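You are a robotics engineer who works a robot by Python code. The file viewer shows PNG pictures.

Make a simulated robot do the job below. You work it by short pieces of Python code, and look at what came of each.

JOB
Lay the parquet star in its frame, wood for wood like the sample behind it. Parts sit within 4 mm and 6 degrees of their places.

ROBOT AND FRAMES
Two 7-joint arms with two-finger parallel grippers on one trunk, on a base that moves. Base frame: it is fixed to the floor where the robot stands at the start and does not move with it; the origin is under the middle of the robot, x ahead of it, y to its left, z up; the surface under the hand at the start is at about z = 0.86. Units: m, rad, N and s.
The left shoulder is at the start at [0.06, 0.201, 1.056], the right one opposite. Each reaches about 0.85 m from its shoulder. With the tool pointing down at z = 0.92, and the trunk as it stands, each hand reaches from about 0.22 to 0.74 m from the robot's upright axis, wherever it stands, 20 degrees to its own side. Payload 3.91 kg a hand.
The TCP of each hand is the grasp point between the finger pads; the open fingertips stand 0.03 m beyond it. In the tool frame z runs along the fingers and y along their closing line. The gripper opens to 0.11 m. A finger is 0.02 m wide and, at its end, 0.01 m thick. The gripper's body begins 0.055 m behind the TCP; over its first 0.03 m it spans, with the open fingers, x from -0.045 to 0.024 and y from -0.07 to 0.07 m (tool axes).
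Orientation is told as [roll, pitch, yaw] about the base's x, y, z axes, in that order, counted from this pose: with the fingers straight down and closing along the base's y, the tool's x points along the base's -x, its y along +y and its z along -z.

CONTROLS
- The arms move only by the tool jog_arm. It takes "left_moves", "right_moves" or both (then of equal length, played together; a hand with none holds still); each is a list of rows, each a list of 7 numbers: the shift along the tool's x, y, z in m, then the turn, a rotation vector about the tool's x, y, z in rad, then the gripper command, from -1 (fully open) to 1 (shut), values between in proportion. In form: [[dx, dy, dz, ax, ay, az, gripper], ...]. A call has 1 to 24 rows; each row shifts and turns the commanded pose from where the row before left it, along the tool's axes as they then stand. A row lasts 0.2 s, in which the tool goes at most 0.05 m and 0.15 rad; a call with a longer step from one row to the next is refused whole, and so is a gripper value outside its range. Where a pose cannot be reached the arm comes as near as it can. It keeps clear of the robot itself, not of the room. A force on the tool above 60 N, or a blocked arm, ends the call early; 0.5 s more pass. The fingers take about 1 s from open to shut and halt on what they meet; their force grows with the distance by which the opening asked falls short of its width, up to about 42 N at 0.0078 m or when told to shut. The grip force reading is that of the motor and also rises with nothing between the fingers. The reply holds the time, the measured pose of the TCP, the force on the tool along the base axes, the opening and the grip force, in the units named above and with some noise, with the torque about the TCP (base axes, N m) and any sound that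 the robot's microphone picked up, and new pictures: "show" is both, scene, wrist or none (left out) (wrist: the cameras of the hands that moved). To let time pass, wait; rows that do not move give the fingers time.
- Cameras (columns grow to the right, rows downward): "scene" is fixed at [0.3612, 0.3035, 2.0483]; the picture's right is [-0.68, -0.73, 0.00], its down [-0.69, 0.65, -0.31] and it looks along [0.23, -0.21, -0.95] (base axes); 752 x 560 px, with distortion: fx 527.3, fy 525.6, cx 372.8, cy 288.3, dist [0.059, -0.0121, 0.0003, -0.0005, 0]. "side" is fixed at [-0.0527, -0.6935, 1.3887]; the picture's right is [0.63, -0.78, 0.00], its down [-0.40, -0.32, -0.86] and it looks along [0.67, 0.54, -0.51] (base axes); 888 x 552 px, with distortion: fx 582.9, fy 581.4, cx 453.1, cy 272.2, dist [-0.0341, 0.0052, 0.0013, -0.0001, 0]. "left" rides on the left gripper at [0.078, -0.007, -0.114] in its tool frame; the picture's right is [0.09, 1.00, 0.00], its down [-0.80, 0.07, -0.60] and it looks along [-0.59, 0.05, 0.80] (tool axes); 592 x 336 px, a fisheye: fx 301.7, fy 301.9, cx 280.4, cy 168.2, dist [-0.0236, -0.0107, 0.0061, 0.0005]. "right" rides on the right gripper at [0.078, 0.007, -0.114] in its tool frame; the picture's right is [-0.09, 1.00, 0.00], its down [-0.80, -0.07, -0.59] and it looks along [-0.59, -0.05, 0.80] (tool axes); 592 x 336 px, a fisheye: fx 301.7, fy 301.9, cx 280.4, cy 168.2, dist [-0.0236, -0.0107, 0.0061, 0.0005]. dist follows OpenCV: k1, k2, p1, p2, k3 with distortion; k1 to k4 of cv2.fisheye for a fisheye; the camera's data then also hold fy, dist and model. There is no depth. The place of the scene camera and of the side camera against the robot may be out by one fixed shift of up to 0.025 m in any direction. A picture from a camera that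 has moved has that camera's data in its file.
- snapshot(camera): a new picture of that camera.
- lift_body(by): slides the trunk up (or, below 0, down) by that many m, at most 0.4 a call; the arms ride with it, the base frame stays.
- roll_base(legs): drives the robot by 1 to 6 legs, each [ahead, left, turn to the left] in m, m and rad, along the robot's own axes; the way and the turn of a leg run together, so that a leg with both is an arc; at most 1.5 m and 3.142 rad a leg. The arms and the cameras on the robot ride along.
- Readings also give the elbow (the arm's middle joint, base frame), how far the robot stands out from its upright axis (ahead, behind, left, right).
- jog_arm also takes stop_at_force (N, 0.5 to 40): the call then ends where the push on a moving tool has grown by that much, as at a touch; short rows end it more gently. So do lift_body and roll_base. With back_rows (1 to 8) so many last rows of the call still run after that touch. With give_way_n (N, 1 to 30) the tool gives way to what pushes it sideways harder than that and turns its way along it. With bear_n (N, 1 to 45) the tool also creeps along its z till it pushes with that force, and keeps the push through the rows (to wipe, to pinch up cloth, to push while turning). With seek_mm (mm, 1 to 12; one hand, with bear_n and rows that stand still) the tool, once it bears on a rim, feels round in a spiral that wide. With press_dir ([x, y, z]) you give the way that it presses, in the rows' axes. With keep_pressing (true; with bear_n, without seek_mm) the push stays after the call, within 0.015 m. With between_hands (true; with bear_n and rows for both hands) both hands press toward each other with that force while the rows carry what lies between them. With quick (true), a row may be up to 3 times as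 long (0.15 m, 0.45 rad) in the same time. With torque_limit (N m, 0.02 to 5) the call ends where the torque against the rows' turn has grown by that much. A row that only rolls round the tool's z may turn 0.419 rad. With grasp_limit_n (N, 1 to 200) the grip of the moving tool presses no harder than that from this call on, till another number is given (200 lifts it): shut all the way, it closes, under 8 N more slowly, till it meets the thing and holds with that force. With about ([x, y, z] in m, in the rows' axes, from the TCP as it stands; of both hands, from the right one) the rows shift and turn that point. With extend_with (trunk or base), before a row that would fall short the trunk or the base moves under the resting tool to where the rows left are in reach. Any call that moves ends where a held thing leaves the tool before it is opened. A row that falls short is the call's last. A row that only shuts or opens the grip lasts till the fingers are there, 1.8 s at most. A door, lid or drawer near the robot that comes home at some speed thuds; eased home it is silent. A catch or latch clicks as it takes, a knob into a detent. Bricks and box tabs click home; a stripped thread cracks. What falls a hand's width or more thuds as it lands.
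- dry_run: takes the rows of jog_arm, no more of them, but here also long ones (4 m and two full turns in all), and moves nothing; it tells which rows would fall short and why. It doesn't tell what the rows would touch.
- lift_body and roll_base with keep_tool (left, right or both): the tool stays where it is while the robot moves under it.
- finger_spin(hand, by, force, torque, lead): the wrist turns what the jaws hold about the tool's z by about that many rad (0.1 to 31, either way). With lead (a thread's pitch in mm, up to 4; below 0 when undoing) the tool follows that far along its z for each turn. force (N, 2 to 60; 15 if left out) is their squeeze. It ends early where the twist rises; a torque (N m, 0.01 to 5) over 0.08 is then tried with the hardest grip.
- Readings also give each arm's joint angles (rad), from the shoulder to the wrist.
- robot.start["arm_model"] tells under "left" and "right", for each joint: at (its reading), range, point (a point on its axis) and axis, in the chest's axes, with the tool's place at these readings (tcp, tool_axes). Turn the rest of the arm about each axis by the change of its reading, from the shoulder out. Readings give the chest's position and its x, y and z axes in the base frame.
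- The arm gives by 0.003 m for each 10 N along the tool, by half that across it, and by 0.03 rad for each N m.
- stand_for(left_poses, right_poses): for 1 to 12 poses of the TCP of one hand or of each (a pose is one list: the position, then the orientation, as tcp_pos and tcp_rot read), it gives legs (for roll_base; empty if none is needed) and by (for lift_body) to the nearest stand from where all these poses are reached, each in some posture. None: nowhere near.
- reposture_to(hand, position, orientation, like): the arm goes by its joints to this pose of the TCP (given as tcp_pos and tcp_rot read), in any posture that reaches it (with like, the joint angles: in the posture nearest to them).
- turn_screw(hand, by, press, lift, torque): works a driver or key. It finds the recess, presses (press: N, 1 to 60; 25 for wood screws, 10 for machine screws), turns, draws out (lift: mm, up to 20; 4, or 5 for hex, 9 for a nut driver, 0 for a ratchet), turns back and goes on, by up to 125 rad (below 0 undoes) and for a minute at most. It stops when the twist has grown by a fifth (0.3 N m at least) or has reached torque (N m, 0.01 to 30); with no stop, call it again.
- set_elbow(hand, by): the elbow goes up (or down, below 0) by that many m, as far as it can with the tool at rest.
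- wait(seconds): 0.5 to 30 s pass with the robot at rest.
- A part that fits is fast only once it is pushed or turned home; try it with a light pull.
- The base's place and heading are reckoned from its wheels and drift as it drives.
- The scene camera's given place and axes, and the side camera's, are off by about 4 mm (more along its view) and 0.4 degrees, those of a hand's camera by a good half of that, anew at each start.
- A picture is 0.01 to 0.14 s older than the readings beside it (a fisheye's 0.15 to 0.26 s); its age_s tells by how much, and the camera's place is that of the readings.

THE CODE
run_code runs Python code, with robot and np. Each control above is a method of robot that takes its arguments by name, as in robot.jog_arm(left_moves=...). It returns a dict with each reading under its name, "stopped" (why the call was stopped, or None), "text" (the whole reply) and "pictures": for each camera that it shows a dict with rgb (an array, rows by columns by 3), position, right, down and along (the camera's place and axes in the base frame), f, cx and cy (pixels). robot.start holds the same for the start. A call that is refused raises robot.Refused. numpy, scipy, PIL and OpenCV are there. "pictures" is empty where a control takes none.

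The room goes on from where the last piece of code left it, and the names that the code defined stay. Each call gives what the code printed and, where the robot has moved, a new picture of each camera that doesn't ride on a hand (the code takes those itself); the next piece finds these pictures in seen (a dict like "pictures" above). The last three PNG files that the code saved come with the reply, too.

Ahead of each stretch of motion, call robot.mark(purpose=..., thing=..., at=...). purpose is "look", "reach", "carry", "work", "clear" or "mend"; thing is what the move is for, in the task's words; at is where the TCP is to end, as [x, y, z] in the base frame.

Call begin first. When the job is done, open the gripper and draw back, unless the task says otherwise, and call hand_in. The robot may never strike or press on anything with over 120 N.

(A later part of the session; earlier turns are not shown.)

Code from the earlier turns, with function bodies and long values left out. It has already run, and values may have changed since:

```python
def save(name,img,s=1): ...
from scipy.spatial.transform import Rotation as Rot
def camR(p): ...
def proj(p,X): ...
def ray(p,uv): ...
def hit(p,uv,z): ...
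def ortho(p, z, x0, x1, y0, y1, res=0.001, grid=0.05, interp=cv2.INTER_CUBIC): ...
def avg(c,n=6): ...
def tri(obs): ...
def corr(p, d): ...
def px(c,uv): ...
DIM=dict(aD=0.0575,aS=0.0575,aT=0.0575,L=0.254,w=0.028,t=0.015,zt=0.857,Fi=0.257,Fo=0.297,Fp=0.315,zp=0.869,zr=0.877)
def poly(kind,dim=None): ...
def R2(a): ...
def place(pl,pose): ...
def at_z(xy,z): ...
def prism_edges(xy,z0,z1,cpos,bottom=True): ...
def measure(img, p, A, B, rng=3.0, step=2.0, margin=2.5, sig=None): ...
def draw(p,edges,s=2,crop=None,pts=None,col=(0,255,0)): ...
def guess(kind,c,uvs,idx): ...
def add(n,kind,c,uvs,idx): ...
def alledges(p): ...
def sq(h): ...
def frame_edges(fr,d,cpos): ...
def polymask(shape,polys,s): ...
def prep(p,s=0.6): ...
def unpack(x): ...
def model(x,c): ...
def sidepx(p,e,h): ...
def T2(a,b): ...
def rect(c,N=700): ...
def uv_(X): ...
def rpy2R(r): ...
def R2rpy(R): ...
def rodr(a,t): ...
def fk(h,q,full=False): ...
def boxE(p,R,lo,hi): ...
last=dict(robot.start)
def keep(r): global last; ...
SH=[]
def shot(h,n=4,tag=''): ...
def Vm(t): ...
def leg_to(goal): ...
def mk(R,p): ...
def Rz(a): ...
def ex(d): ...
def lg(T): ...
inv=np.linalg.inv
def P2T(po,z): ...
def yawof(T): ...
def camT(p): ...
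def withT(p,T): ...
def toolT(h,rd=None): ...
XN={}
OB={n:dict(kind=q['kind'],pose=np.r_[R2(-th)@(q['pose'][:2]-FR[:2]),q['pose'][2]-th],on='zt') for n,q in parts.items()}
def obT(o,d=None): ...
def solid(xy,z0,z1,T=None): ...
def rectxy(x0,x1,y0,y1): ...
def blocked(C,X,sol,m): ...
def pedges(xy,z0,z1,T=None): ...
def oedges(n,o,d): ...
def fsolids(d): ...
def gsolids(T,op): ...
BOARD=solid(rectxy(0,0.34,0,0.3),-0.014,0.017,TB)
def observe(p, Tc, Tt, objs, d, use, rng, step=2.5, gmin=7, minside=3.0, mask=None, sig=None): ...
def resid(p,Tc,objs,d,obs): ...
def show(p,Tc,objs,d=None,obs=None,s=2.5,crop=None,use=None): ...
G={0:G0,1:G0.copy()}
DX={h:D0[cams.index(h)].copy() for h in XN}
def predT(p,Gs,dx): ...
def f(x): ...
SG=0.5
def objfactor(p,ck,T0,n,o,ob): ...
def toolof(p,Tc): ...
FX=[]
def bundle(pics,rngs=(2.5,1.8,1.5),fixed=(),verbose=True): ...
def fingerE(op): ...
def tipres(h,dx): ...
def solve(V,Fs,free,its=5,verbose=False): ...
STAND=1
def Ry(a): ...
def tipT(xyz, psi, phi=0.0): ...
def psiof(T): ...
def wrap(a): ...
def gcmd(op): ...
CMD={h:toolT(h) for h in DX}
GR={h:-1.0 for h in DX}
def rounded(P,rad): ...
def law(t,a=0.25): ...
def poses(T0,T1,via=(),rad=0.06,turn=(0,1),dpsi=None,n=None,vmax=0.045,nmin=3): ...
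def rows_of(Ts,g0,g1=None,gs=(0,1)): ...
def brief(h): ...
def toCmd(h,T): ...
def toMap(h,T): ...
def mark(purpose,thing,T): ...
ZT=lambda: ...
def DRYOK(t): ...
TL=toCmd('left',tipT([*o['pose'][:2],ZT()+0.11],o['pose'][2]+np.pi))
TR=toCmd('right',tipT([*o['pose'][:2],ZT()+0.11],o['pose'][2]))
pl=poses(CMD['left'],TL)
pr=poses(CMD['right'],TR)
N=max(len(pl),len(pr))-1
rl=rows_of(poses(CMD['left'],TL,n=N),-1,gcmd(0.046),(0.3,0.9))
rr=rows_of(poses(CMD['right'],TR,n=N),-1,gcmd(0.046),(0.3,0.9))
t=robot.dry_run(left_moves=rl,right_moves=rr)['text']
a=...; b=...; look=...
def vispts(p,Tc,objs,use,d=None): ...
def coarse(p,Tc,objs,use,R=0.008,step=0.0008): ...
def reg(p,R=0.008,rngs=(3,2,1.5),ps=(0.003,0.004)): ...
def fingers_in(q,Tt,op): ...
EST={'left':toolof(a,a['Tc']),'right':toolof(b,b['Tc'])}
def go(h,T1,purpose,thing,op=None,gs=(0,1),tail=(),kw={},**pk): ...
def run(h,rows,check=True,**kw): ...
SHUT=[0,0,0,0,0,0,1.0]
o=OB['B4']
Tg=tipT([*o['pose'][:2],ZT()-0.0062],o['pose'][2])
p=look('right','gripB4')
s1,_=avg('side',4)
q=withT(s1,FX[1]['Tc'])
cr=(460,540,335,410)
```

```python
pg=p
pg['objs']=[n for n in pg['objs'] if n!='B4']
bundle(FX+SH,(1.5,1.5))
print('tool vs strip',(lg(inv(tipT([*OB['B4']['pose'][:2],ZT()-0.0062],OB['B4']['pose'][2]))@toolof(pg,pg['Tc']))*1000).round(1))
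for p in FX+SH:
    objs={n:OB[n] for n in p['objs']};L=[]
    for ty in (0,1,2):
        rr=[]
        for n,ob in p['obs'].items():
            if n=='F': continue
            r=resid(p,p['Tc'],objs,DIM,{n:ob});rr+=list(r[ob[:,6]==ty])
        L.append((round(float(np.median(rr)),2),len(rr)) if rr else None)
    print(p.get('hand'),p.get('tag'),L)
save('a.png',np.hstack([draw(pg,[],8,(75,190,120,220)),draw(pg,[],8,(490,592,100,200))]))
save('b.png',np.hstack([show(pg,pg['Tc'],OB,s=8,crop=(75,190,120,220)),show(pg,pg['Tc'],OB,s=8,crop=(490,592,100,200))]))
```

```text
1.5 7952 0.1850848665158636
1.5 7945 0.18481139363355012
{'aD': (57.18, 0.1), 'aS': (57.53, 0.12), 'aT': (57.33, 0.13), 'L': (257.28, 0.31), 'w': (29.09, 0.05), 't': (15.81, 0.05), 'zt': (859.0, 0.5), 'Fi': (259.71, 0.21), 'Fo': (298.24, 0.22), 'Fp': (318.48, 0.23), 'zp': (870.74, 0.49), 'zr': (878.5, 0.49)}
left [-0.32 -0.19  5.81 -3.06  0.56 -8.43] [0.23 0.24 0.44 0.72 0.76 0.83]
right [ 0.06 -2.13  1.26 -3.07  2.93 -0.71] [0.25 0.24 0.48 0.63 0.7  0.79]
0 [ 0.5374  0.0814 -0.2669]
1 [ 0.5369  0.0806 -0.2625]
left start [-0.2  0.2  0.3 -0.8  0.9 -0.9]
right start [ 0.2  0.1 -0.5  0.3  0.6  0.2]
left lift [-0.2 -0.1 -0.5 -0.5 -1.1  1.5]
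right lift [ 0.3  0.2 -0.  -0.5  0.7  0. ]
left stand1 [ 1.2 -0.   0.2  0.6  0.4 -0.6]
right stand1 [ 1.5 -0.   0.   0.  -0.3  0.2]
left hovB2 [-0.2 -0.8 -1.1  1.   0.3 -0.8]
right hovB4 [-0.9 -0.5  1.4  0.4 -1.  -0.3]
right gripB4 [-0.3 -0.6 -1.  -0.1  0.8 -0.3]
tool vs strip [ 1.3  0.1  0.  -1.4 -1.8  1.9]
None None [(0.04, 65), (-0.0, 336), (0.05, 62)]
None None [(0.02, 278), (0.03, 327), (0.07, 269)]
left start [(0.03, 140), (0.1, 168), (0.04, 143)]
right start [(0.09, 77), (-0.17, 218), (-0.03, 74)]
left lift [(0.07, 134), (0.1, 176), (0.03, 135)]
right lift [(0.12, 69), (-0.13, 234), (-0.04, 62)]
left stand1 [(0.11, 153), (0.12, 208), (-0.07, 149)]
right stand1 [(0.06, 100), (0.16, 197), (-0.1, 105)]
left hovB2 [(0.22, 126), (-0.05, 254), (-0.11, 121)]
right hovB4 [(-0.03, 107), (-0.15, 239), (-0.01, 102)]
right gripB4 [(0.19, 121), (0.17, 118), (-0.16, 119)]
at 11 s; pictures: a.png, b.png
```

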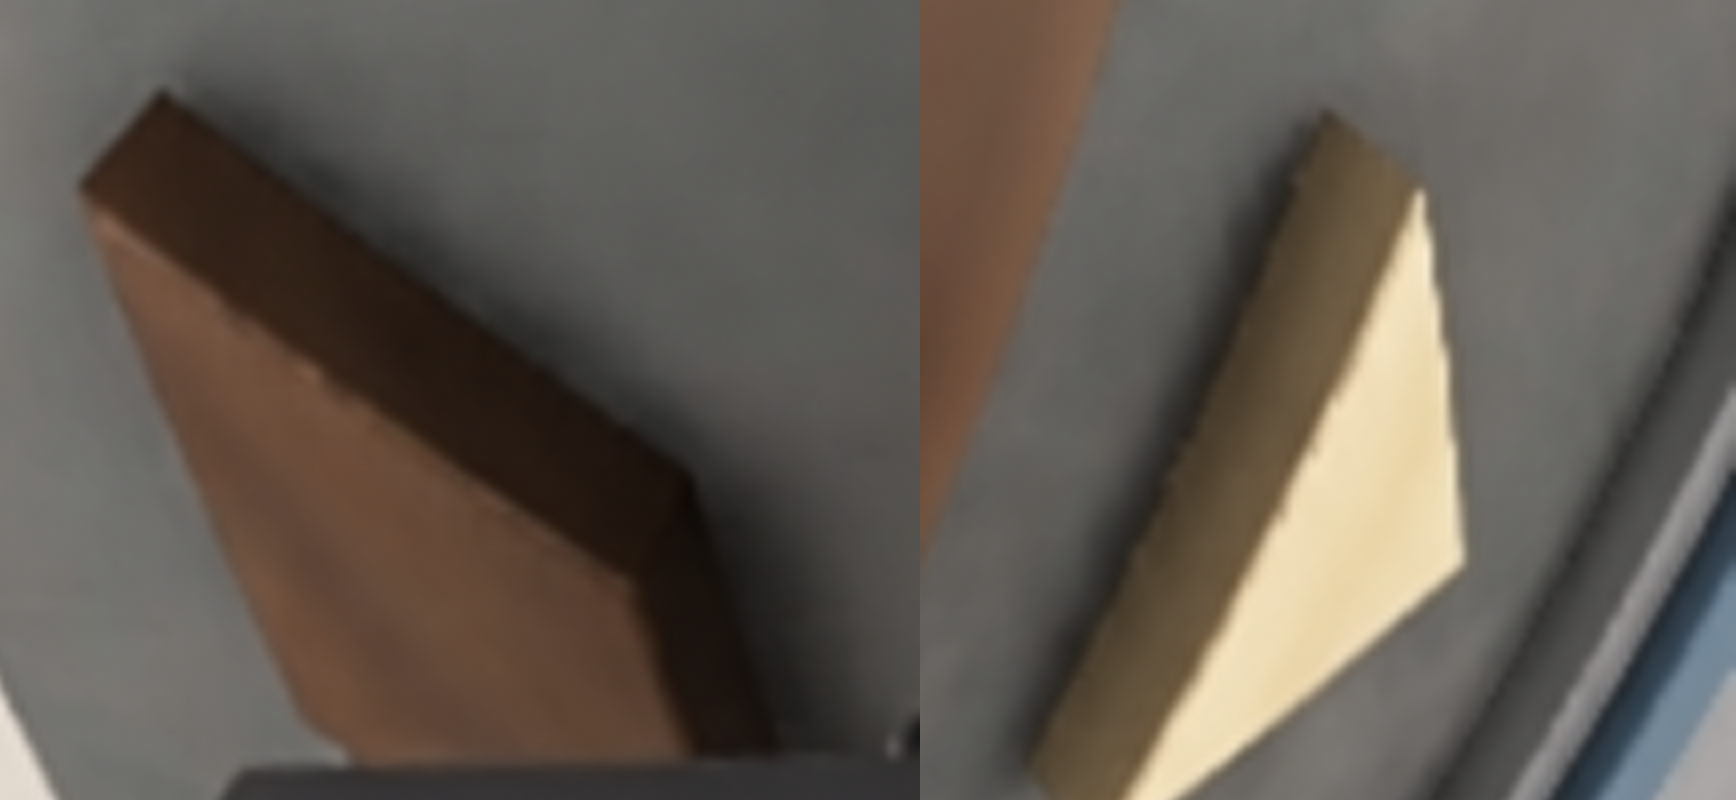

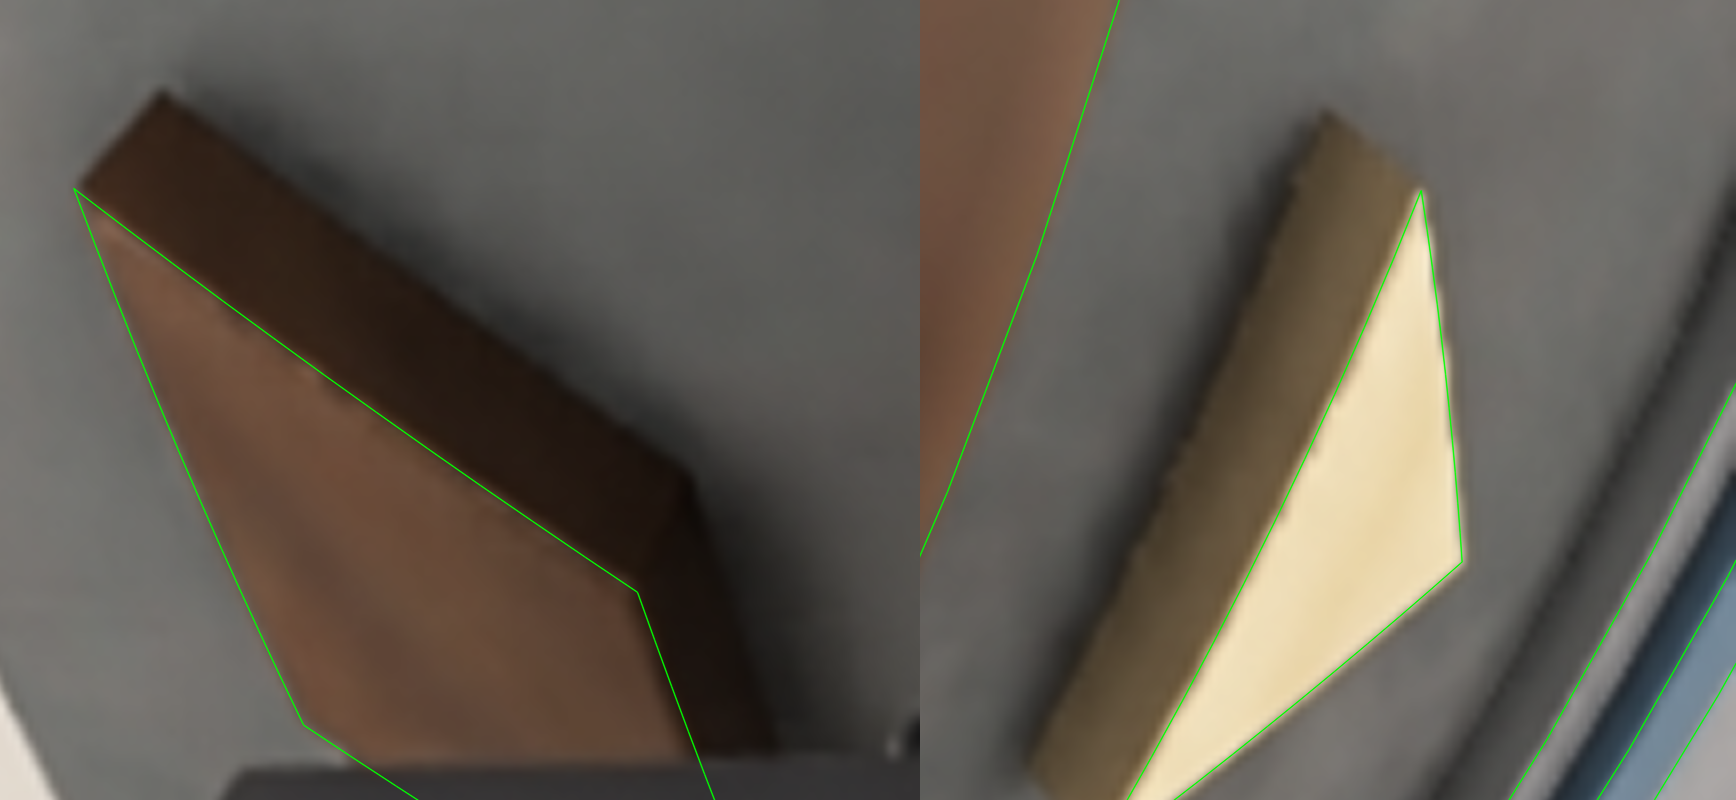

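```python
def _solve(V,Fs,free,its=5,verbose=False):
    idx={};k=0
    for n in free: idx[n]=k;k+=len(V[n])
    for it in range(its):
        H=np.eye(k)*1e-6;g=np.zeros(k);allr=[]
        for F_ in Fs:
            fn,ns,rob=F_[:3];r=fn(V)
            if len(r)==0: continue
            w=1/(1+(r/rob)**2) if rob else np.ones(len(r))
            if len(F_)>3: w=w*F_[3]
            if rob: allr.append(r)
            cols=[];J=[]
            for n in ns:
                if n not in idx: continue
                for j in range(len(V[n])):
                    o=V[n][j];V[n][j]=o+1e-6;J.append((fn(V)-r)/1e-6);V[n][j]=o;cols.append(idx[n]+j)
            if not cols: continue
            J=np.array(J).T;H[np.ix_(cols,cols)]+=J.T@(J*w[:,None]);g[cols]+=J.T@(w*r)
        dx=-np.linalg.solve(H,g)
        for n in free: V[n]+=dx[idx[n]:idx[n]+len(V[n])]
        if np.abs(dx).max()<3e-6: break
    Cv=inv(H);C=np.sqrt(np.diag(Cv));_solve.cov=(Cv,idx)
    return {n:C[idx[n]:idx[n]+len(V[n])] for n in free},(np.concatenate(allr) if allr else np.zeros(1))
def ewt(ob):
    i=ob[:,0].astype(int);n=np.bincount(i)[i];return np.where(ob[:,6]==2,0.5,1.0)*1.5/(1+0.12*n)
_objfactor=objfactor
def objfactor(p,ck,T0,n,o,ob): return (*_objfactor(p,ck,T0,n,o,ob),ewt(ob))
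def chestT(rd): return mk(np.array(rd['chest axes']).T,rd['chest position'])
def armsolids(rd):
    S_=[]
    for h in DX:
        p_,R_,Ps,As=fk(h,np.array(rd[h+'_joint angles']),True);Tm=inv(G[STAND])@chestT(rd);Ps=Ps@Tm[:3,:3].T+Tm[:3,3];Tt=EST[h]
        for a_,b_,r_ in [(Ps[0],Ps[1],0.08),(Ps[1],Ps[3],0.07),(Ps[3],Ps[5],0.06),(Ps[5],Tt[:3,3]-0.15*Tt[:3,2],0.05)]:
            z=b_-a_;L=np.linalg.norm(z);z/=L;x_=np.cross(z,[0.3,0.5,0.8]);x_/=np.linalg.norm(x_)
            an=np.arange(8)*np.pi/4;S_.append(solid(np.c_[np.cos(an),np.sin(an)]*r_*1.08,-r_*0.8,L+r_*0.8,mk(np.c_[x_,np.cross(z,x_),z],a_)))
        S_+=gsolids(Tt,rd[h+'_opening'])+[solid(rectxy(0,0.105,-0.028,0.028),-0.15,-0.09,Tt),solid(rectxy(-0.052,0,-0.025,0.025),-0.11,-0.055,Tt)]
    return S_
def dropocc(p,Tc,objs,obs,sol):
    out={}
    for n,ob in obs.items():
        A,B=oedges(n,objs.get(n),DIM);i=ob[:,0].astype(int);X=A[i]+(B[i]-A[i])*ob[:,1:2];ok=np.ones(len(X),bool)
        for s2 in sol: ok&=~blocked(Tc[:3,3],X,s2,0.003)
        if ok.any(): out[n]=ob[ok]
    return out
def fixedpics(n=4):
    L=[]
    for i,c in enumerate(['scene','side']):
        q,_=avg(c,n);q['Tc']=FX[i]['Tc'].copy();q['name']=c;L.append(q)
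    return L
HELD={}
def fitheld(p,fx=(),rngs=(3,2,1.5),R=0.0,hs=(0.0015,0.001,0.0004,0.004,0.004,0.02),usemap=True,verbose=True,ps=(0.0015,0.002),near=None):
    h=p['hand'];hd=HELD[h];kind=hd['kind'];H0=hd['H'].copy();H=H0.copy();Tp=p['Tc'].copy();T=Tp.copy()
    stat={n:OB[n] for n in p['objs']};use=(['F']+p['objs']) if usemap else []
    if R: T[:3,3]-=coarse(p,T,stat,use,R,0.0005)
    sol=armsolids(p['rd']) if fx else []
    for rng in rngs:
        mkobjs=lambda T_,H_:{**stat,'held':dict(kind=kind,T=toolof(p,T_)@H_)}
        objs=mkobjs(T,H);obs=observe(p,T,toolof(p,T),objs,DIM,use+['held'],rng,step=2);V={'c':np.zeros(6),'h':np.zeros(6)};Fs=[]
        for n,ob in obs.items():
            if n=='held': Fs.append((lambda V,ob=ob:resid(p,T,mkobjs(T,H@ex(V['h'])),DIM,{'held':ob})/SG,['h'],1.0,ewt(ob)))
            else: Fs.append((lambda V,n=n,ob=ob:resid(p,T@ex(V['c']),stat,DIM,{n:ob})/SG,['c'],1.0,ewt(ob)*(1.0 if n=='F' or OB[n]['on']=='zp' or near is None else near)))
        for q in fx:
            q['obs']=dropocc(q,q['Tc'],objs,observe(q,q['Tc'],None,objs,DIM,['held'],min(rng,2),step=2,minside=2.5),sol)
            if q['obs']: Fs.append((lambda V,q=q:resid(q,q['Tc'],mkobjs(T@ex(V['c']),H@ex(V['h'])),DIM,q['obs'])/SG,['c','h'],1.0,ewt(q['obs']['held'])))
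        Fs.append((lambda V:lg(inv(Tp)@T@ex(V['c']))/np.repeat(ps,3),['c'],0))
        # the prior on the held part is told in the tool's axes
        def pri(V):
            A=H@ex(V['h']);return np.r_[A[:3,3]-H0[:3,3],Rot.from_matrix(A[:3,:3]@H0[:3,:3].T).as_rotvec()]/np.array(hs)
        Fs.append((pri,['h'],0))
        sd_,r=solve(V,Fs,['c','h']);T=T@ex(V['c']);H=H@ex(V['h'])
    p['Tc']=T;p['obs']=obs;p['held']=(kind,H.copy());hd['H']=H;EST[h]=toolof(p,T);p['all']=mkobjs(T,H)
    Pm=EST[h]@H
    if verbose: print(p['tag'],'cam',((T[:3,3]-Tp[:3,3])*1e3).round(1),(Rot.from_matrix(T[:3,:3]@Tp[:3,:3].T).as_rotvec()*1e3).round(1),'held d',((H[:3,3]-H0[:3,3])*1e3).round(2),(Rot.from_matrix(H[:3,:3]@H0[:3,:3].T).as_rotvec()*1e3).round(1),'sd',(sd_['h']*1e3).round(2),'n',{n:len(o) for n,o in obs.items()},'med',(np.median(np.abs(r))*SG).round(2))
    return Pm
def pstr(Pm,ref=None):
    v=np.r_[Pm[:2,3],yawof(Pm)];e=v if ref is None else np.r_[v[:2]-ref[:2],wrap(v[2]-ref[2])]
    return 'xy %s mm yaw %.1f mrad, %.1f over floor, tilt %s'%((e[:2]*1e3).round(2),e[2]*1e3,(Pm[2,3]-DIM['zp'])*1e3,(Pm[:2,2]*1e3).round(1))
def take(h,name,p):
    # the part has just been gripped and still lies on the table
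    o=OB[name];Tt=toolof(p,p['Tc']);HELD[h]=dict(kind=o['kind'],name=name,H=inv(Tt)@obT(o));o['gone']=True;p['objs']=[n for n in p['objs'] if n!=name]
take('right','B4',pg);HELD['right']['H'][0,3]+=0.0005
Pm=fitheld(pg,fixedpics(),hs=(0.0015,0.001,0.0004,0.002,0.002,0.02));print(pstr(Pm,OB['B4']['pose']),HELD['right']['H'].round(4))
def stripslot(k,gap):
    off=DIM['Fi']/2-DIM['w']/2-gap
    return {'right':np.array([0,-off,0]),'left':np.array([0,off,np.pi]),'far':np.array([off,0,np.pi/2]),'near':np.array([-off,0,-np.pi/2])}[k]
def toolfor(h,pose,above): return P2T(pose,DIM['zp']+above)@inv(HELD[h]['H'])
def carry(h,pose,above,thing,rise=0.06,dpsi=None,turn=(0.12,0.88),extra=()):
    T1=toolfor(h,pose,above);a_=EST[h][:3,3];b_=T1[:3,3];z=max(a_[2]+rise,b_[2]+0.03)
    return go(h,T1,'carry',thing,via=[[a_[0],a_[1],z],*extra,[b_[0],b_[1],z]],rad=0.04,turn=turn,dpsi=dpsi,vmax=0.036)
carry('right',stripslot('right',0.0015),0.013,'border strip',rise=0.065)
p=look('right','overB4');fx=fixedpics();Pm=fitheld(p,fx,R=0.004);print(pstr(Pm,stripslot('right',0.0015)))
save('a.png',show(p,p['Tc'],p['all'],obs=p['obs'],s=2.5))
save('b.png',show(fx[1],fx[1]['Tc'],p['all'],obs=fx[1]['obs'],s=6,crop=(240,480,190,330),use=['F','held']))
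```

```text
gripB4 cam [ 0. -0.  0.] [-0.   0.2 -0.1] held d [-0.2   0.42  0.02] [0.  0.8 0.6] sd [0.36 0.12 0.19 1.98 1.58 2.  ] n {'F': 295, 'K4': 117, 'T1': 132, 'T3': 52, 'B3': 240, 'held': 70} med 0.21
xy [-0.38  0.36] mm yaw -0.6 mrad, -11.7 over floor, tilt [1.  0.1] [[-1.00e+00  1.30e-03 -2.60e-03 -1.00e-03]
 [ 1.30e-03  1.00e+00  1.40e-03  3.00e-04]
 [ 2.60e-03  1.40e-03 -1.00e+00  3.96e-02]
 [ 0.00e+00  0.00e+00  0.00e+00  1.00e+00]]
right t 14.8 stop None err [-0.7  0.1 -0.   0.3  0.8  1.1] F [0.2, 0.1, -0.9] op 0.0289 gf 23.2 q [-0.134, 0.787, 0.042, 1.787, -0.597, 0.716, 0.396] trunk [-0.57, 0.02]
overB4 cam [-1.9  0.9  1.5] [-0.7  2.  -0.2] held d [-1.22  0.1  -0.1 ] [-0.2 -1.2 -1.3] sd [0.62 0.14 0.18 3.84 2.39 2.71] n {'F': 417, 'S1': 29, 'S2': 65, 'K2': 34, 'K4': 4, 'T1': 103, 'T2': 39, 'T4': 28, 'B1': 54, 'B3': 219, 'held': 104} med 0.23
xy [ 0.98 -0.83] mm yaw -2.3 mrad, 11.9 over floor, tilt [-0.1  4.6]
at 15 s; pictures: scene, side, a.png, b.png
```

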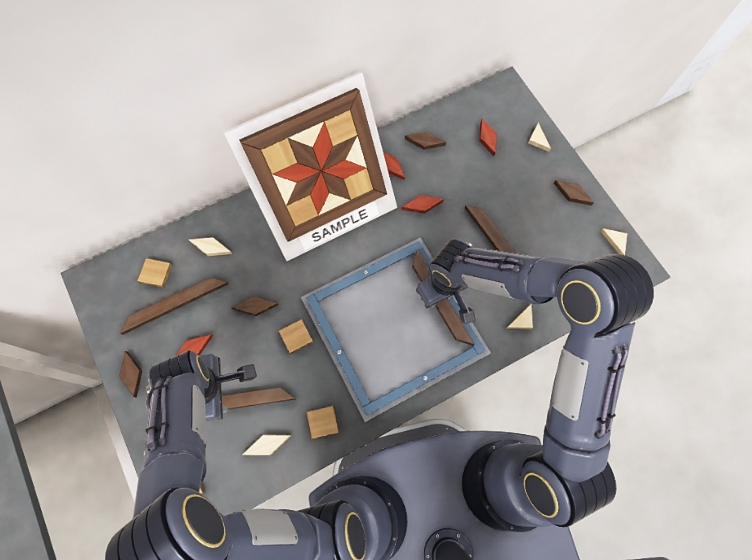

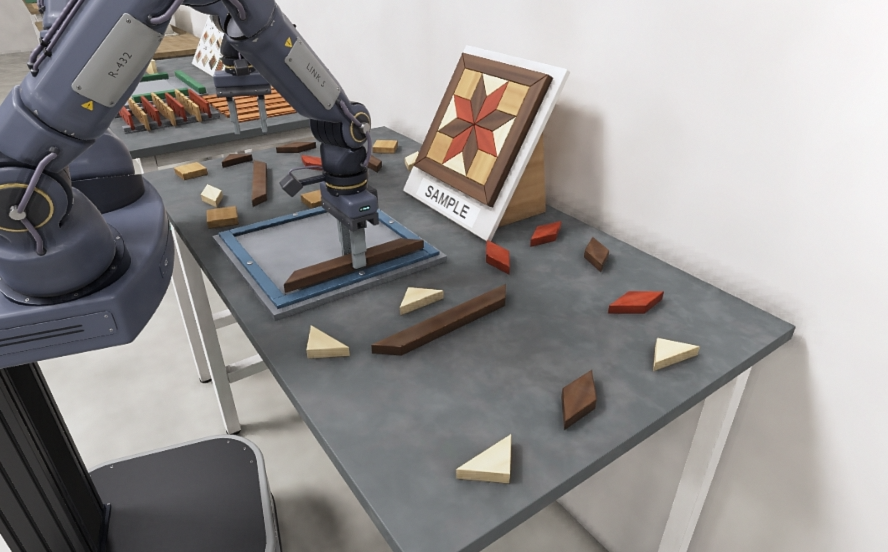

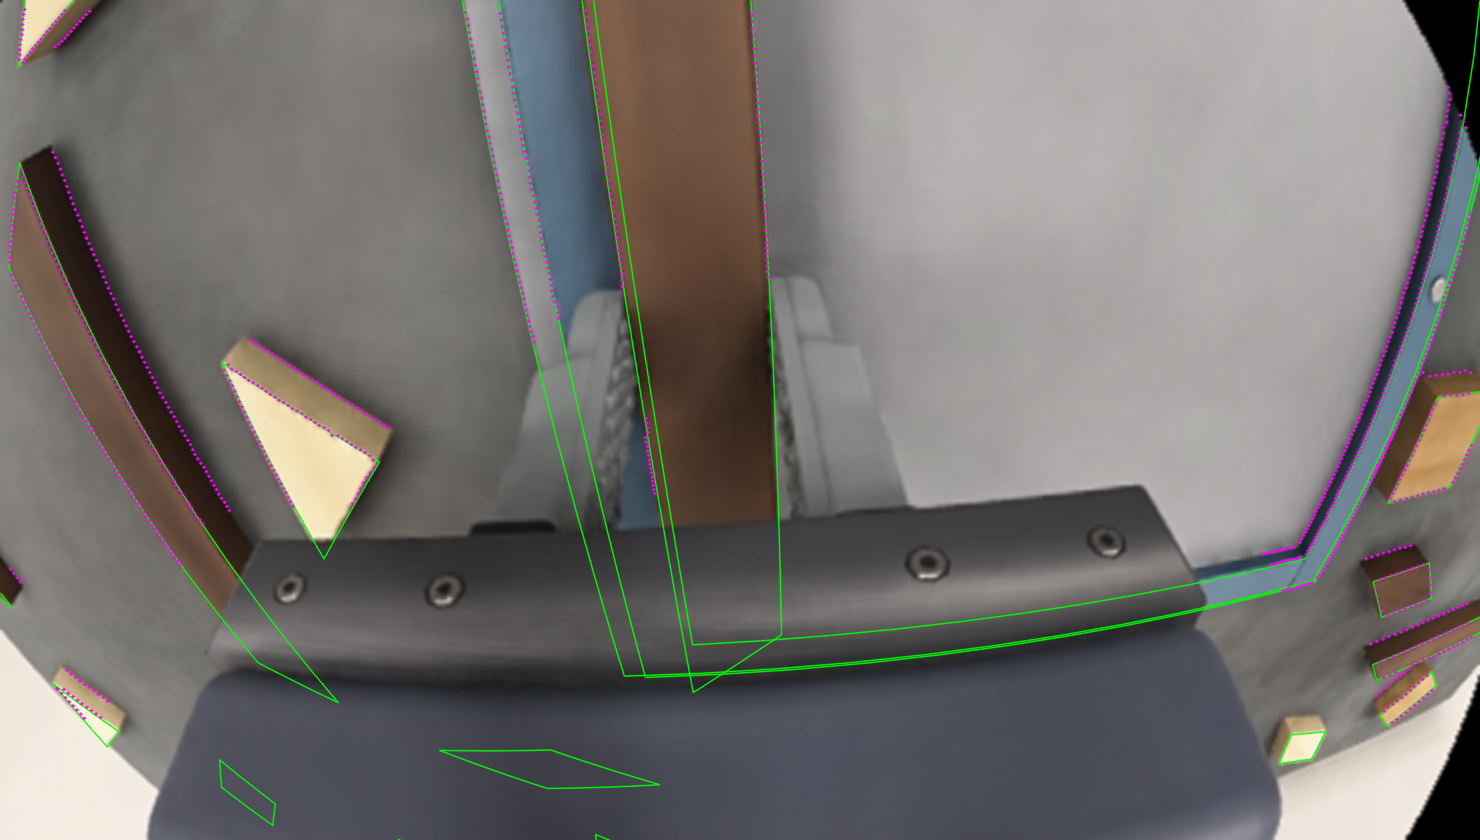

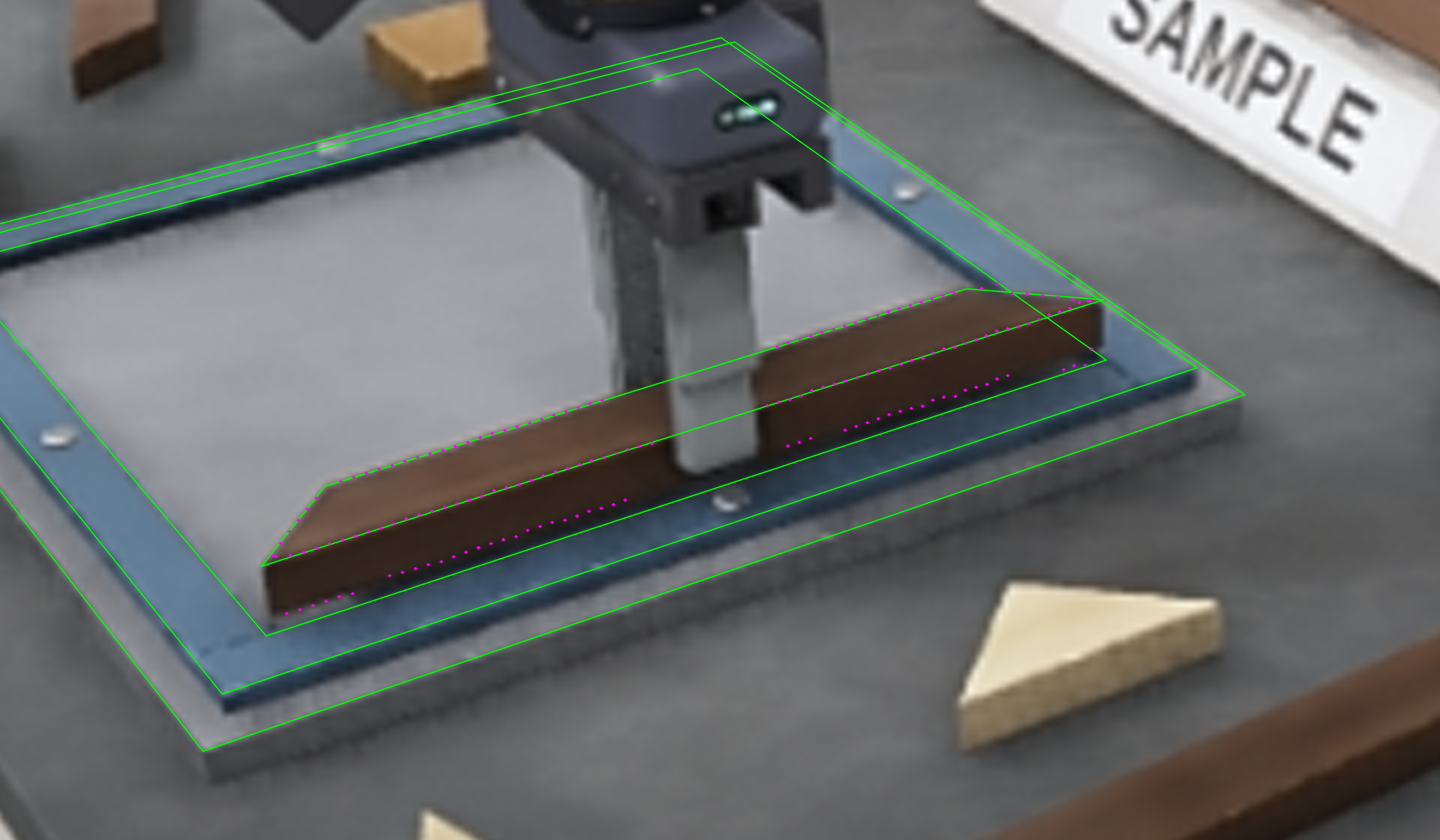

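```python
def lower(h,pose,above,thing,first=0.003,v=0.002,F=4,purpose='carry',after=()):
    T1=toolfor(h,pose,above);T0=EST[h];dz=T0[2,3]-T1[2,3];Tm=T1.copy();Tm[2,3]=T0[2,3]-min(first,dz)
    Ts=poses(T0,Tm,n=2,nmin=2);rest=Tm[2,3]-T1[2,3]
    if rest>1e-5:
        N=int(np.ceil(rest/v))
        for k in range(1,N+1): A=T1.copy();A[2,3]=Tm[2,3]-rest*k/N;Ts.append(A)
    Ts+=list(after)
    return seq(h,Ts,purpose,thing,stop_at_force=F)
def seq(h,Ts,purpose,thing,op=None,gs=(0,1),**kw):
    mark(purpose,thing,G[STAND]@Ts[-1]);C0=CMD[h].copy()
    r=run(h,rows_of(Ts,GR[h],None if op is None else gcmd(op),gs),**kw);EST[h]=EST[h]@inv(C0)@CMD[h];return r
def relook(h,tag,slot,fx=True,R=0.003,**k):
    p=look(h,tag);f_=fixedpics() if fx else [];Pm=fitheld(p,f_,R=R,**k);print(pstr(Pm,slot));p['fx']=f_;return p
sl=stripslot('right',0.0012)
r=lower('right',sl,0.0,'border strip')
p=relook('right','downB4',sl)
save('a.png',show(p,p['Tc'],p['all'],obs=p['obs'],s=2.5))
q=p['fx'][1];save('b.png',np.vstack([show(q,q['Tc'],p['all'],obs=q['obs'],s=6,crop=(240,480,220,330),use=['F','held']),draw(q,[],6,(240,480,220,330))]))
```

```text
>> stopped in row 7 (right hand) the force on the tool changed by as much as was asked; the commanded pose now lies on the row's line, as far along as the tool got
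STOPPED stopped in row 7 (right hand): the force on the tool changed by as much as was asked; the commanded pose now lies on the row's line, as far along as the tool got
right t 16.8 stop stopped in row 7 (right hand): the force on the tool changed by as much as was asked; the commanded pose now lies on the row's line, as far along as the tool got err [-0.  0.  0. -0. -0.  0.] F [0.5, 0.7, -0.9] op 0.0289 gf 23.3 q [-0.134, 0.805, 0.038, 1.791, -0.602, 0.698, 0.396] trunk [-0.571, 0.019]
downB4 cam [-2.7 -1.2  1.1] [-0.4  1.8 -0.5] held d [ 1.41 -0.28 -0.03] [-0.3 10.   6.5] sd [0.68 0.11 0.2  3.88 2.58 2.19] n {'F': 403, 'S1': 29, 'S2': 50, 'K2': 34, 'T1': 98, 'T2': 29, 'T4': 28, 'B1': 55, 'B3': 195, 'held': 102} med 0.25
xy [-1.75  0.38] mm yaw -1.4 mrad, 3.8 over floor, tilt [15.3  1. ]
at 17 s; pictures: scene, side, a.png, b.png
```

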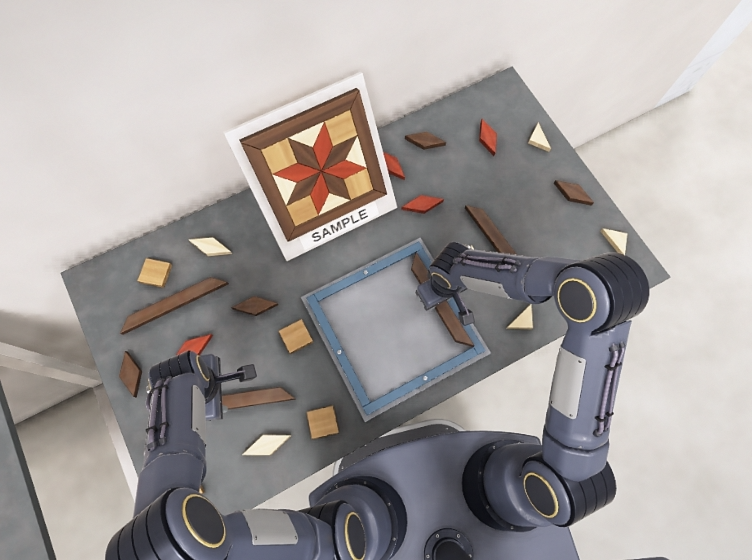

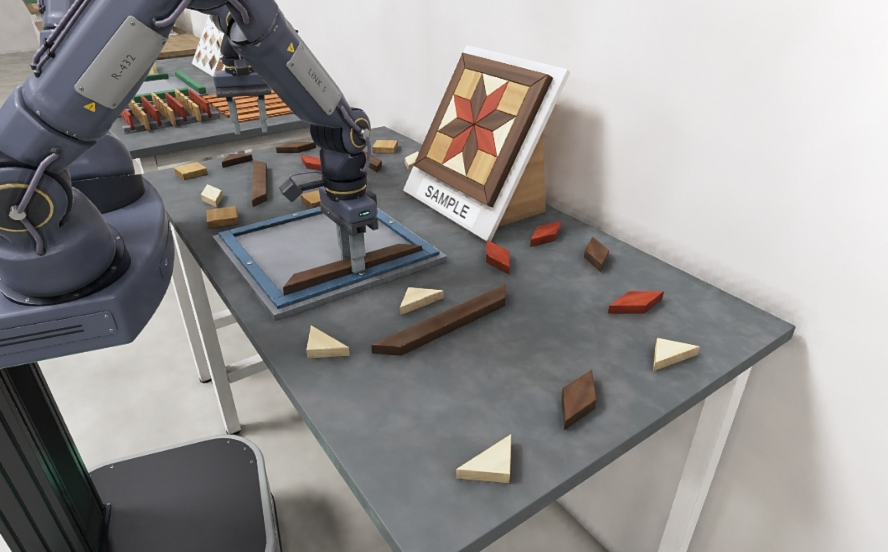

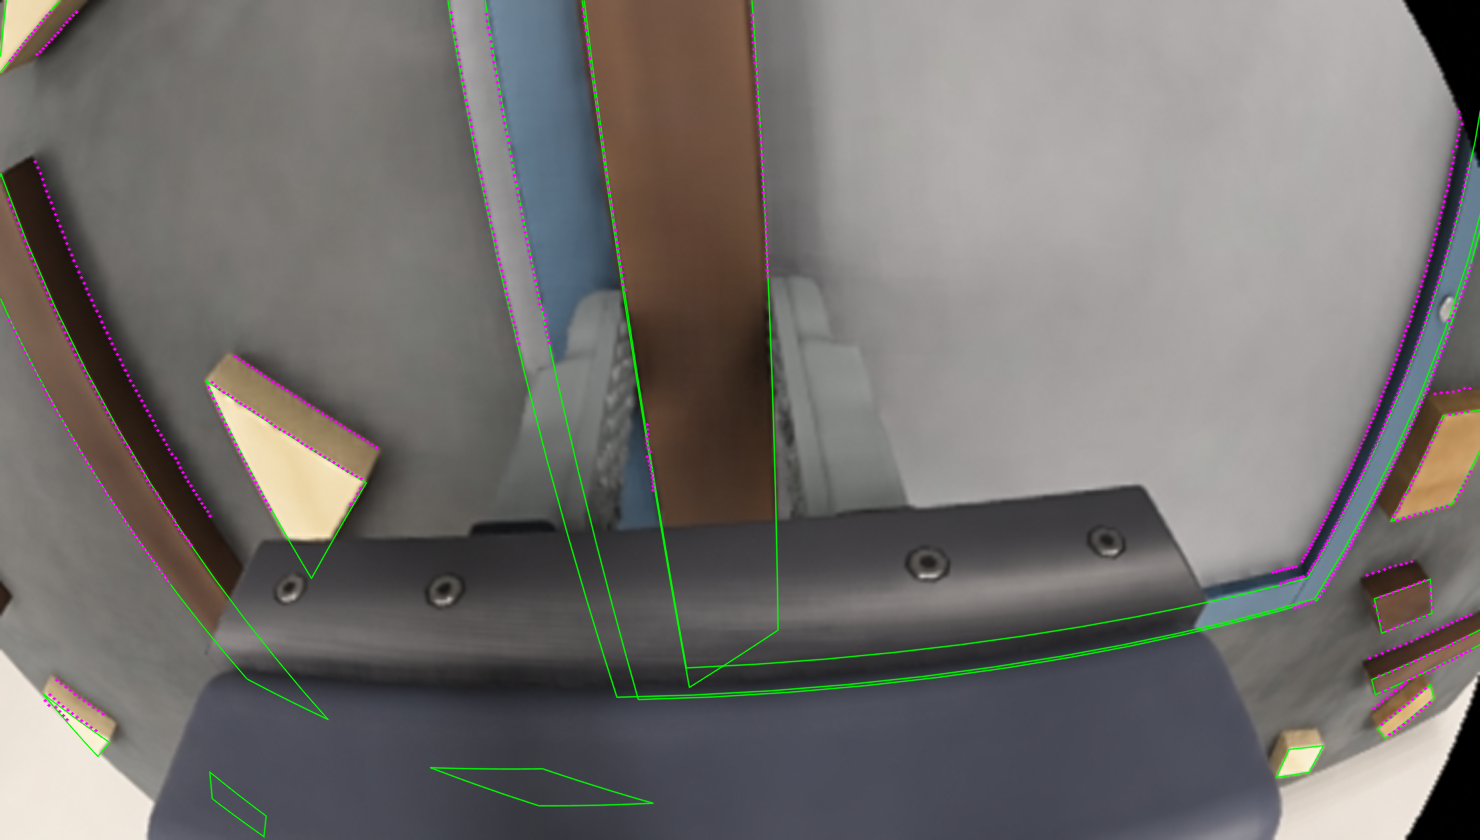

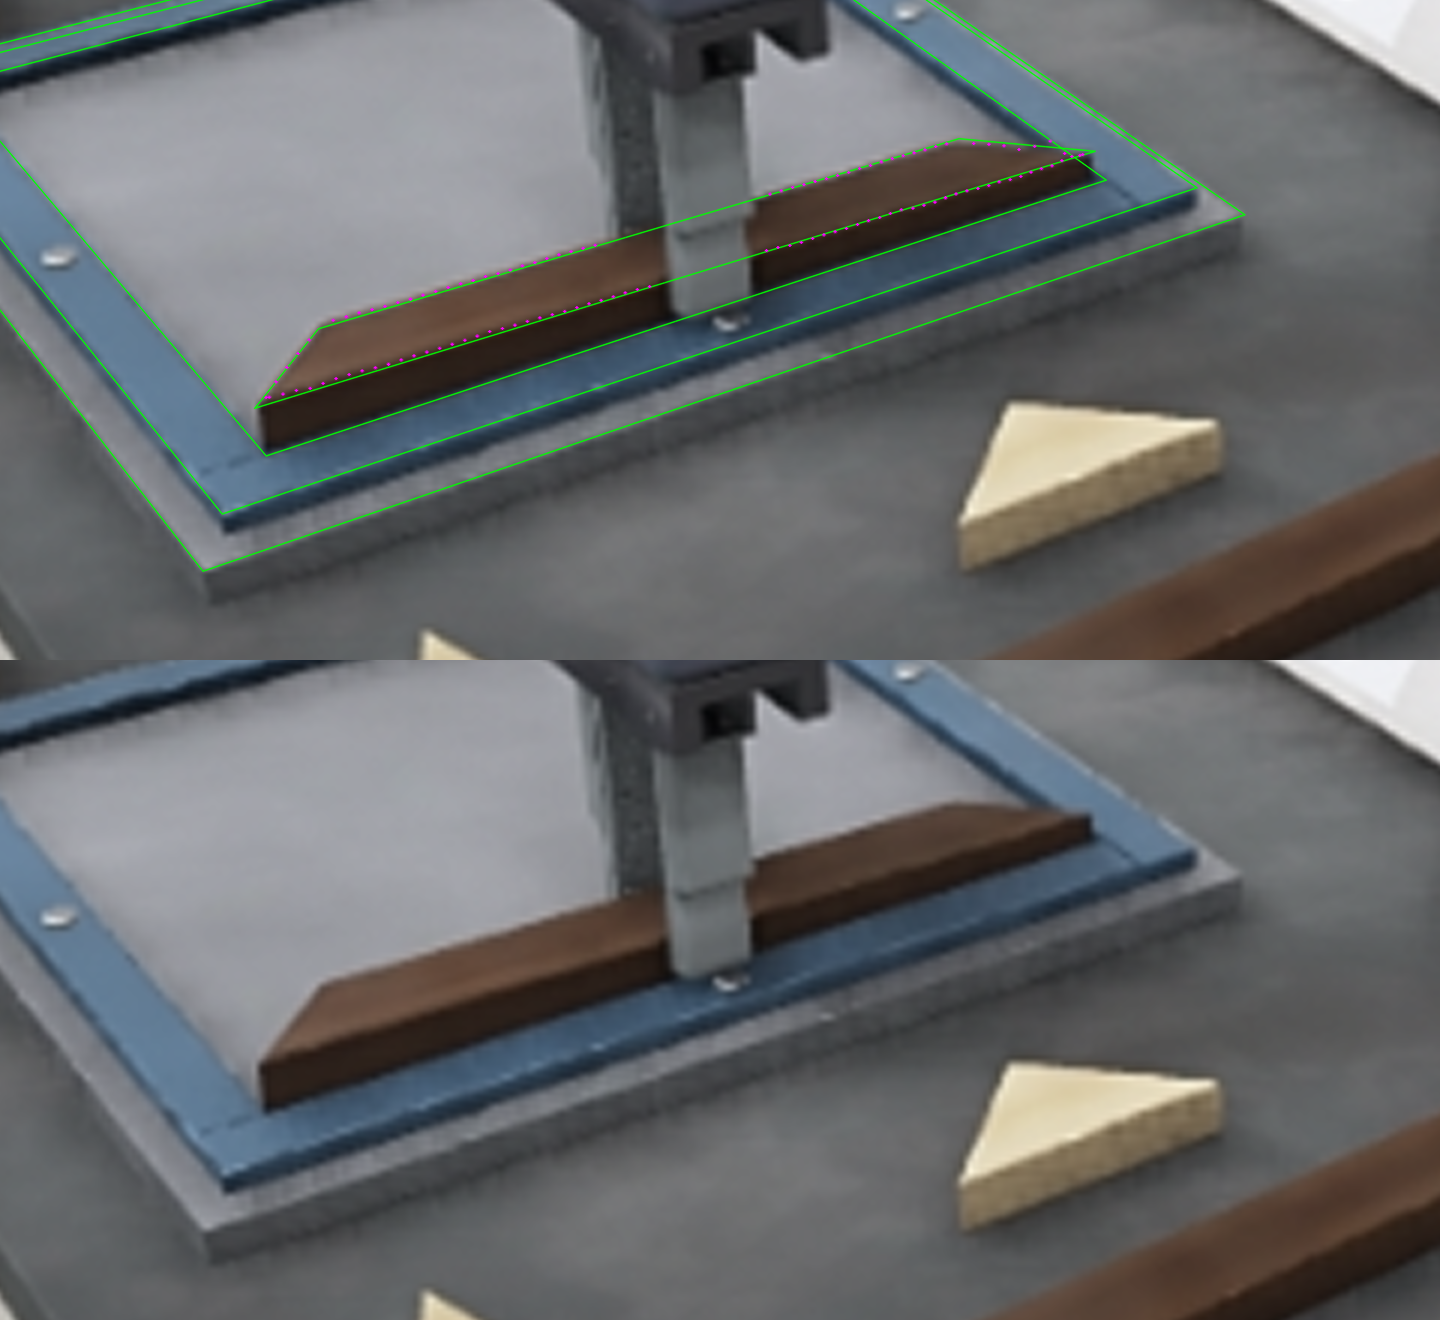

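```python
p1,p2=SH[-2],SH[-1]
for p in SH[-4:]:
    Tv=toolof(p,p['Tc']);Tr=inv(G[1])@toolT('right',p['rd']);Tc_=inv(G[1])@camT(p)@inv(XN['right'])
    f_=lambda T:np.r_[(T[:3,3]*1e3).round(1),(R2rpy(T[:3,:3])*1e3).round(1)]
    print(p['tag'],'\n vis',f_(Tv),'\n rd ',f_(Tr),'\n pic',f_(Tc_),'\n cmd',f_(inv(G[1])@p['cmd']))
    pf,Rf=fk('right',np.array(p['rd']['right_joint angles']));print(' fk ',f_(inv(G[1])@chestT(p['rd'])@mk(Rf,pf)))
p=p2;HELD['right']['H']=p1['held'][1].copy();Pm=fitheld(p,p['fx'],rngs=(3,2.5,2,1.5),hs=(0.002,0.001,0.001,0.004,0.05,0.02));print(pstr(Pm,sl))
for q in p['fx']: print(q['name'],{k:len(v) for k,v in q['obs'].items()})
q=p['fx'][0];save('a.png',np.hstack([show(q,q['Tc'],p['all'],obs=q['obs'],s=8,crop=(395,500,230,365),use=['F','held']),draw(q,[],8,(395,500,230,365))]))
```

```text
hovB4 
 vis [  32.1 -453.5 1014.5    2.8    3.   133.9] 
 rd  [ 3.1700e+01 -4.5250e+02  1.0148e+03  1.0000e+00  3.0000e+00  1.3250e+02] 
 pic [  31.8 -452.5 1016.     3.7    2.5  134.3] 
 cmd [  32.  -453.8 1012.9    0.     0.   133.5]
 fk  [  29.5 -452.4 1015.3    1.9    2.7  134.5]
gripB4 
 vis [  31.6 -449.7  898.6    1.4   -1.6  134.1] 
 rd  [  33.  -449.5  897.7    2.    -2.   134.5] 
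 pic [  32.6 -449.4  898.1    1.    -1.7  133.5] 
 cmd [  33.  -450.2  897.    -3.    -3.2  134. ]
 fk  [ 3.190e+01 -4.492e+02  8.993e+02 -4.000e-01 -5.300e+00  1.328e+02]
overB4 
 vis [  -1.3 -114.9  922.2   -3.3   -1.5   -4.9] 
 rd  [   1.  -114.5  920.3   -3.    -4.    -2.5] 
 pic [ 8.000e-01 -1.157e+02  9.208e+02 -2.600e+00 -3.500e+00 -4.700e+00] 
 cmd [ 3.000e-01 -1.146e+02  9.203e+02 -2.700e+00 -4.800e+00 -1.400e+00]
 fk  [-4.000e-01 -1.152e+02  9.235e+02 -4.000e+00 -3.500e+00 -5.800e+00]
downB4 
 vis [-2.400e+00 -1.138e+02  9.140e+02 -1.000e-01  3.900e+00  2.600e+00] 
 rd  [  -2.2 -112.7  912.9   -1.     3.     1.5] 
 pic [ 6.000e-01 -1.125e+02  9.130e+02  2.000e-01  2.100e+00  3.000e+00] 
 cmd [  -2.2 -112.7  912.9   -1.     3.     1.5]
 fk  [-2.100e+00 -1.127e+02  9.154e+02 -4.000e-01  4.000e-01  2.800e+00]
downB4 cam [-0.1 -0.  -0. ] [-0.  -0.2  0.1] held d [ 0.61  0.01 -0.02] [-0.2 25.1 -1.6] sd [0.67 0.13 0.2  3.85 2.84 2.58] n {'F': 403, 'S1': 29, 'S2': 50, 'K2': 34, 'T1': 98, 'T2': 29, 'T4': 28, 'B1': 56, 'B3': 195, 'held': 104} med 0.24
xy [-0.98  0.66] mm yaw 6.8 mrad, 3.8 over floor, tilt [30.1  1.4]
scene {'held': 6}
side {'held': 122}
at 17 s; pictures: a.png
```

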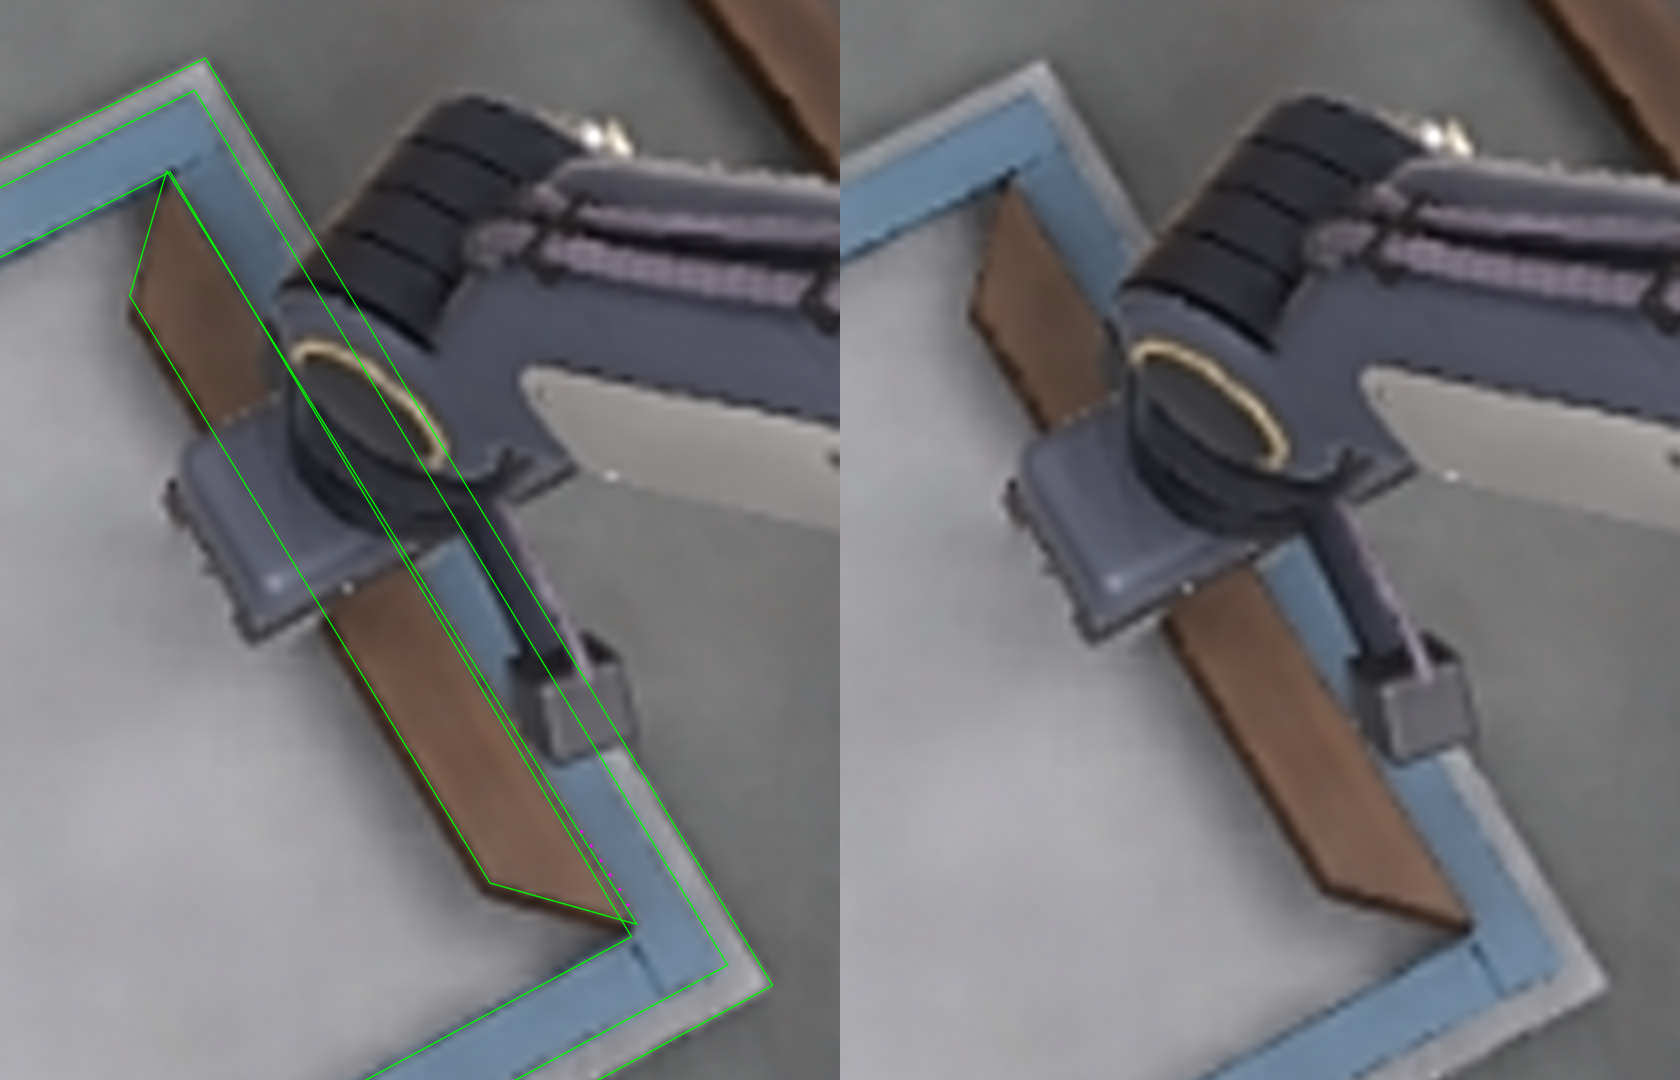

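```python
def shifted(T,d=(0,0,0),yaw=0.0,about=None):
    c=T[:3,3] if about is None else np.asarray(about);M=mk(Rz(yaw),c-Rz(yaw)@c+np.asarray(d));return M@T
T0=EST['right'];Ts=[T0,shifted(T0,(0.0007,0,0.0002),-0.0015),shifted(T0,(0.0013,-0.0002,0.0002),-0.003)]
for dz in (-0.001,-0.002,-0.003,-0.0036): Ts.append(shifted(T0,(0.0013,-0.0004,dz),-0.003))
r=seq('right',Ts,'mend','border strip',stop_at_force=8)
print(last['right_wrist_torque'])
p=relook('right','downB4b',sl,rngs=(3,2.5,2,1.5),hs=(0.0005,0.001,0.001,0.004,0.05,0.02))
q=p['fx'][1];save('b.png',np.vstack([show(q,q['Tc'],p['all'],obs=q['obs'],s=6,crop=(240,480,220,330),use=['F','held']),draw(q,[],6,(240,480,220,330))]))
```

```text
right t 18.1 stop None err [-1.  -0.2 -3.6  4.  -4.  -2. ] F [-0.9, 2.4, 5.7] op 0.0289 gf 23.0 q [-0.138, 0.812, 0.033, 1.785, -0.607, 0.695, 0.401] trunk [-0.571, 0.019]
[-0.15, 0.03, -0.01]
downB4b cam [-2.2 -1.7  1. ] [ 2.2  1.6 -0.5] held d [0.02 0.04 0.08] [-0.2 -2.7  0.4] sd [0.42 0.13 0.21 3.85 2.93 2.68] n {'F': 399, 'S1': 29, 'S2': 47, 'K2': 34, 'T1': 100, 'T2': 25, 'T4': 27, 'B1': 53, 'B3': 196, 'held': 104} med 0.23
xy [0.99 0.62] mm yaw 5.4 mrad, 2.8 over floor, tilt [22.8  3.7]
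at 18 s; pictures: scene, side, b.png
```

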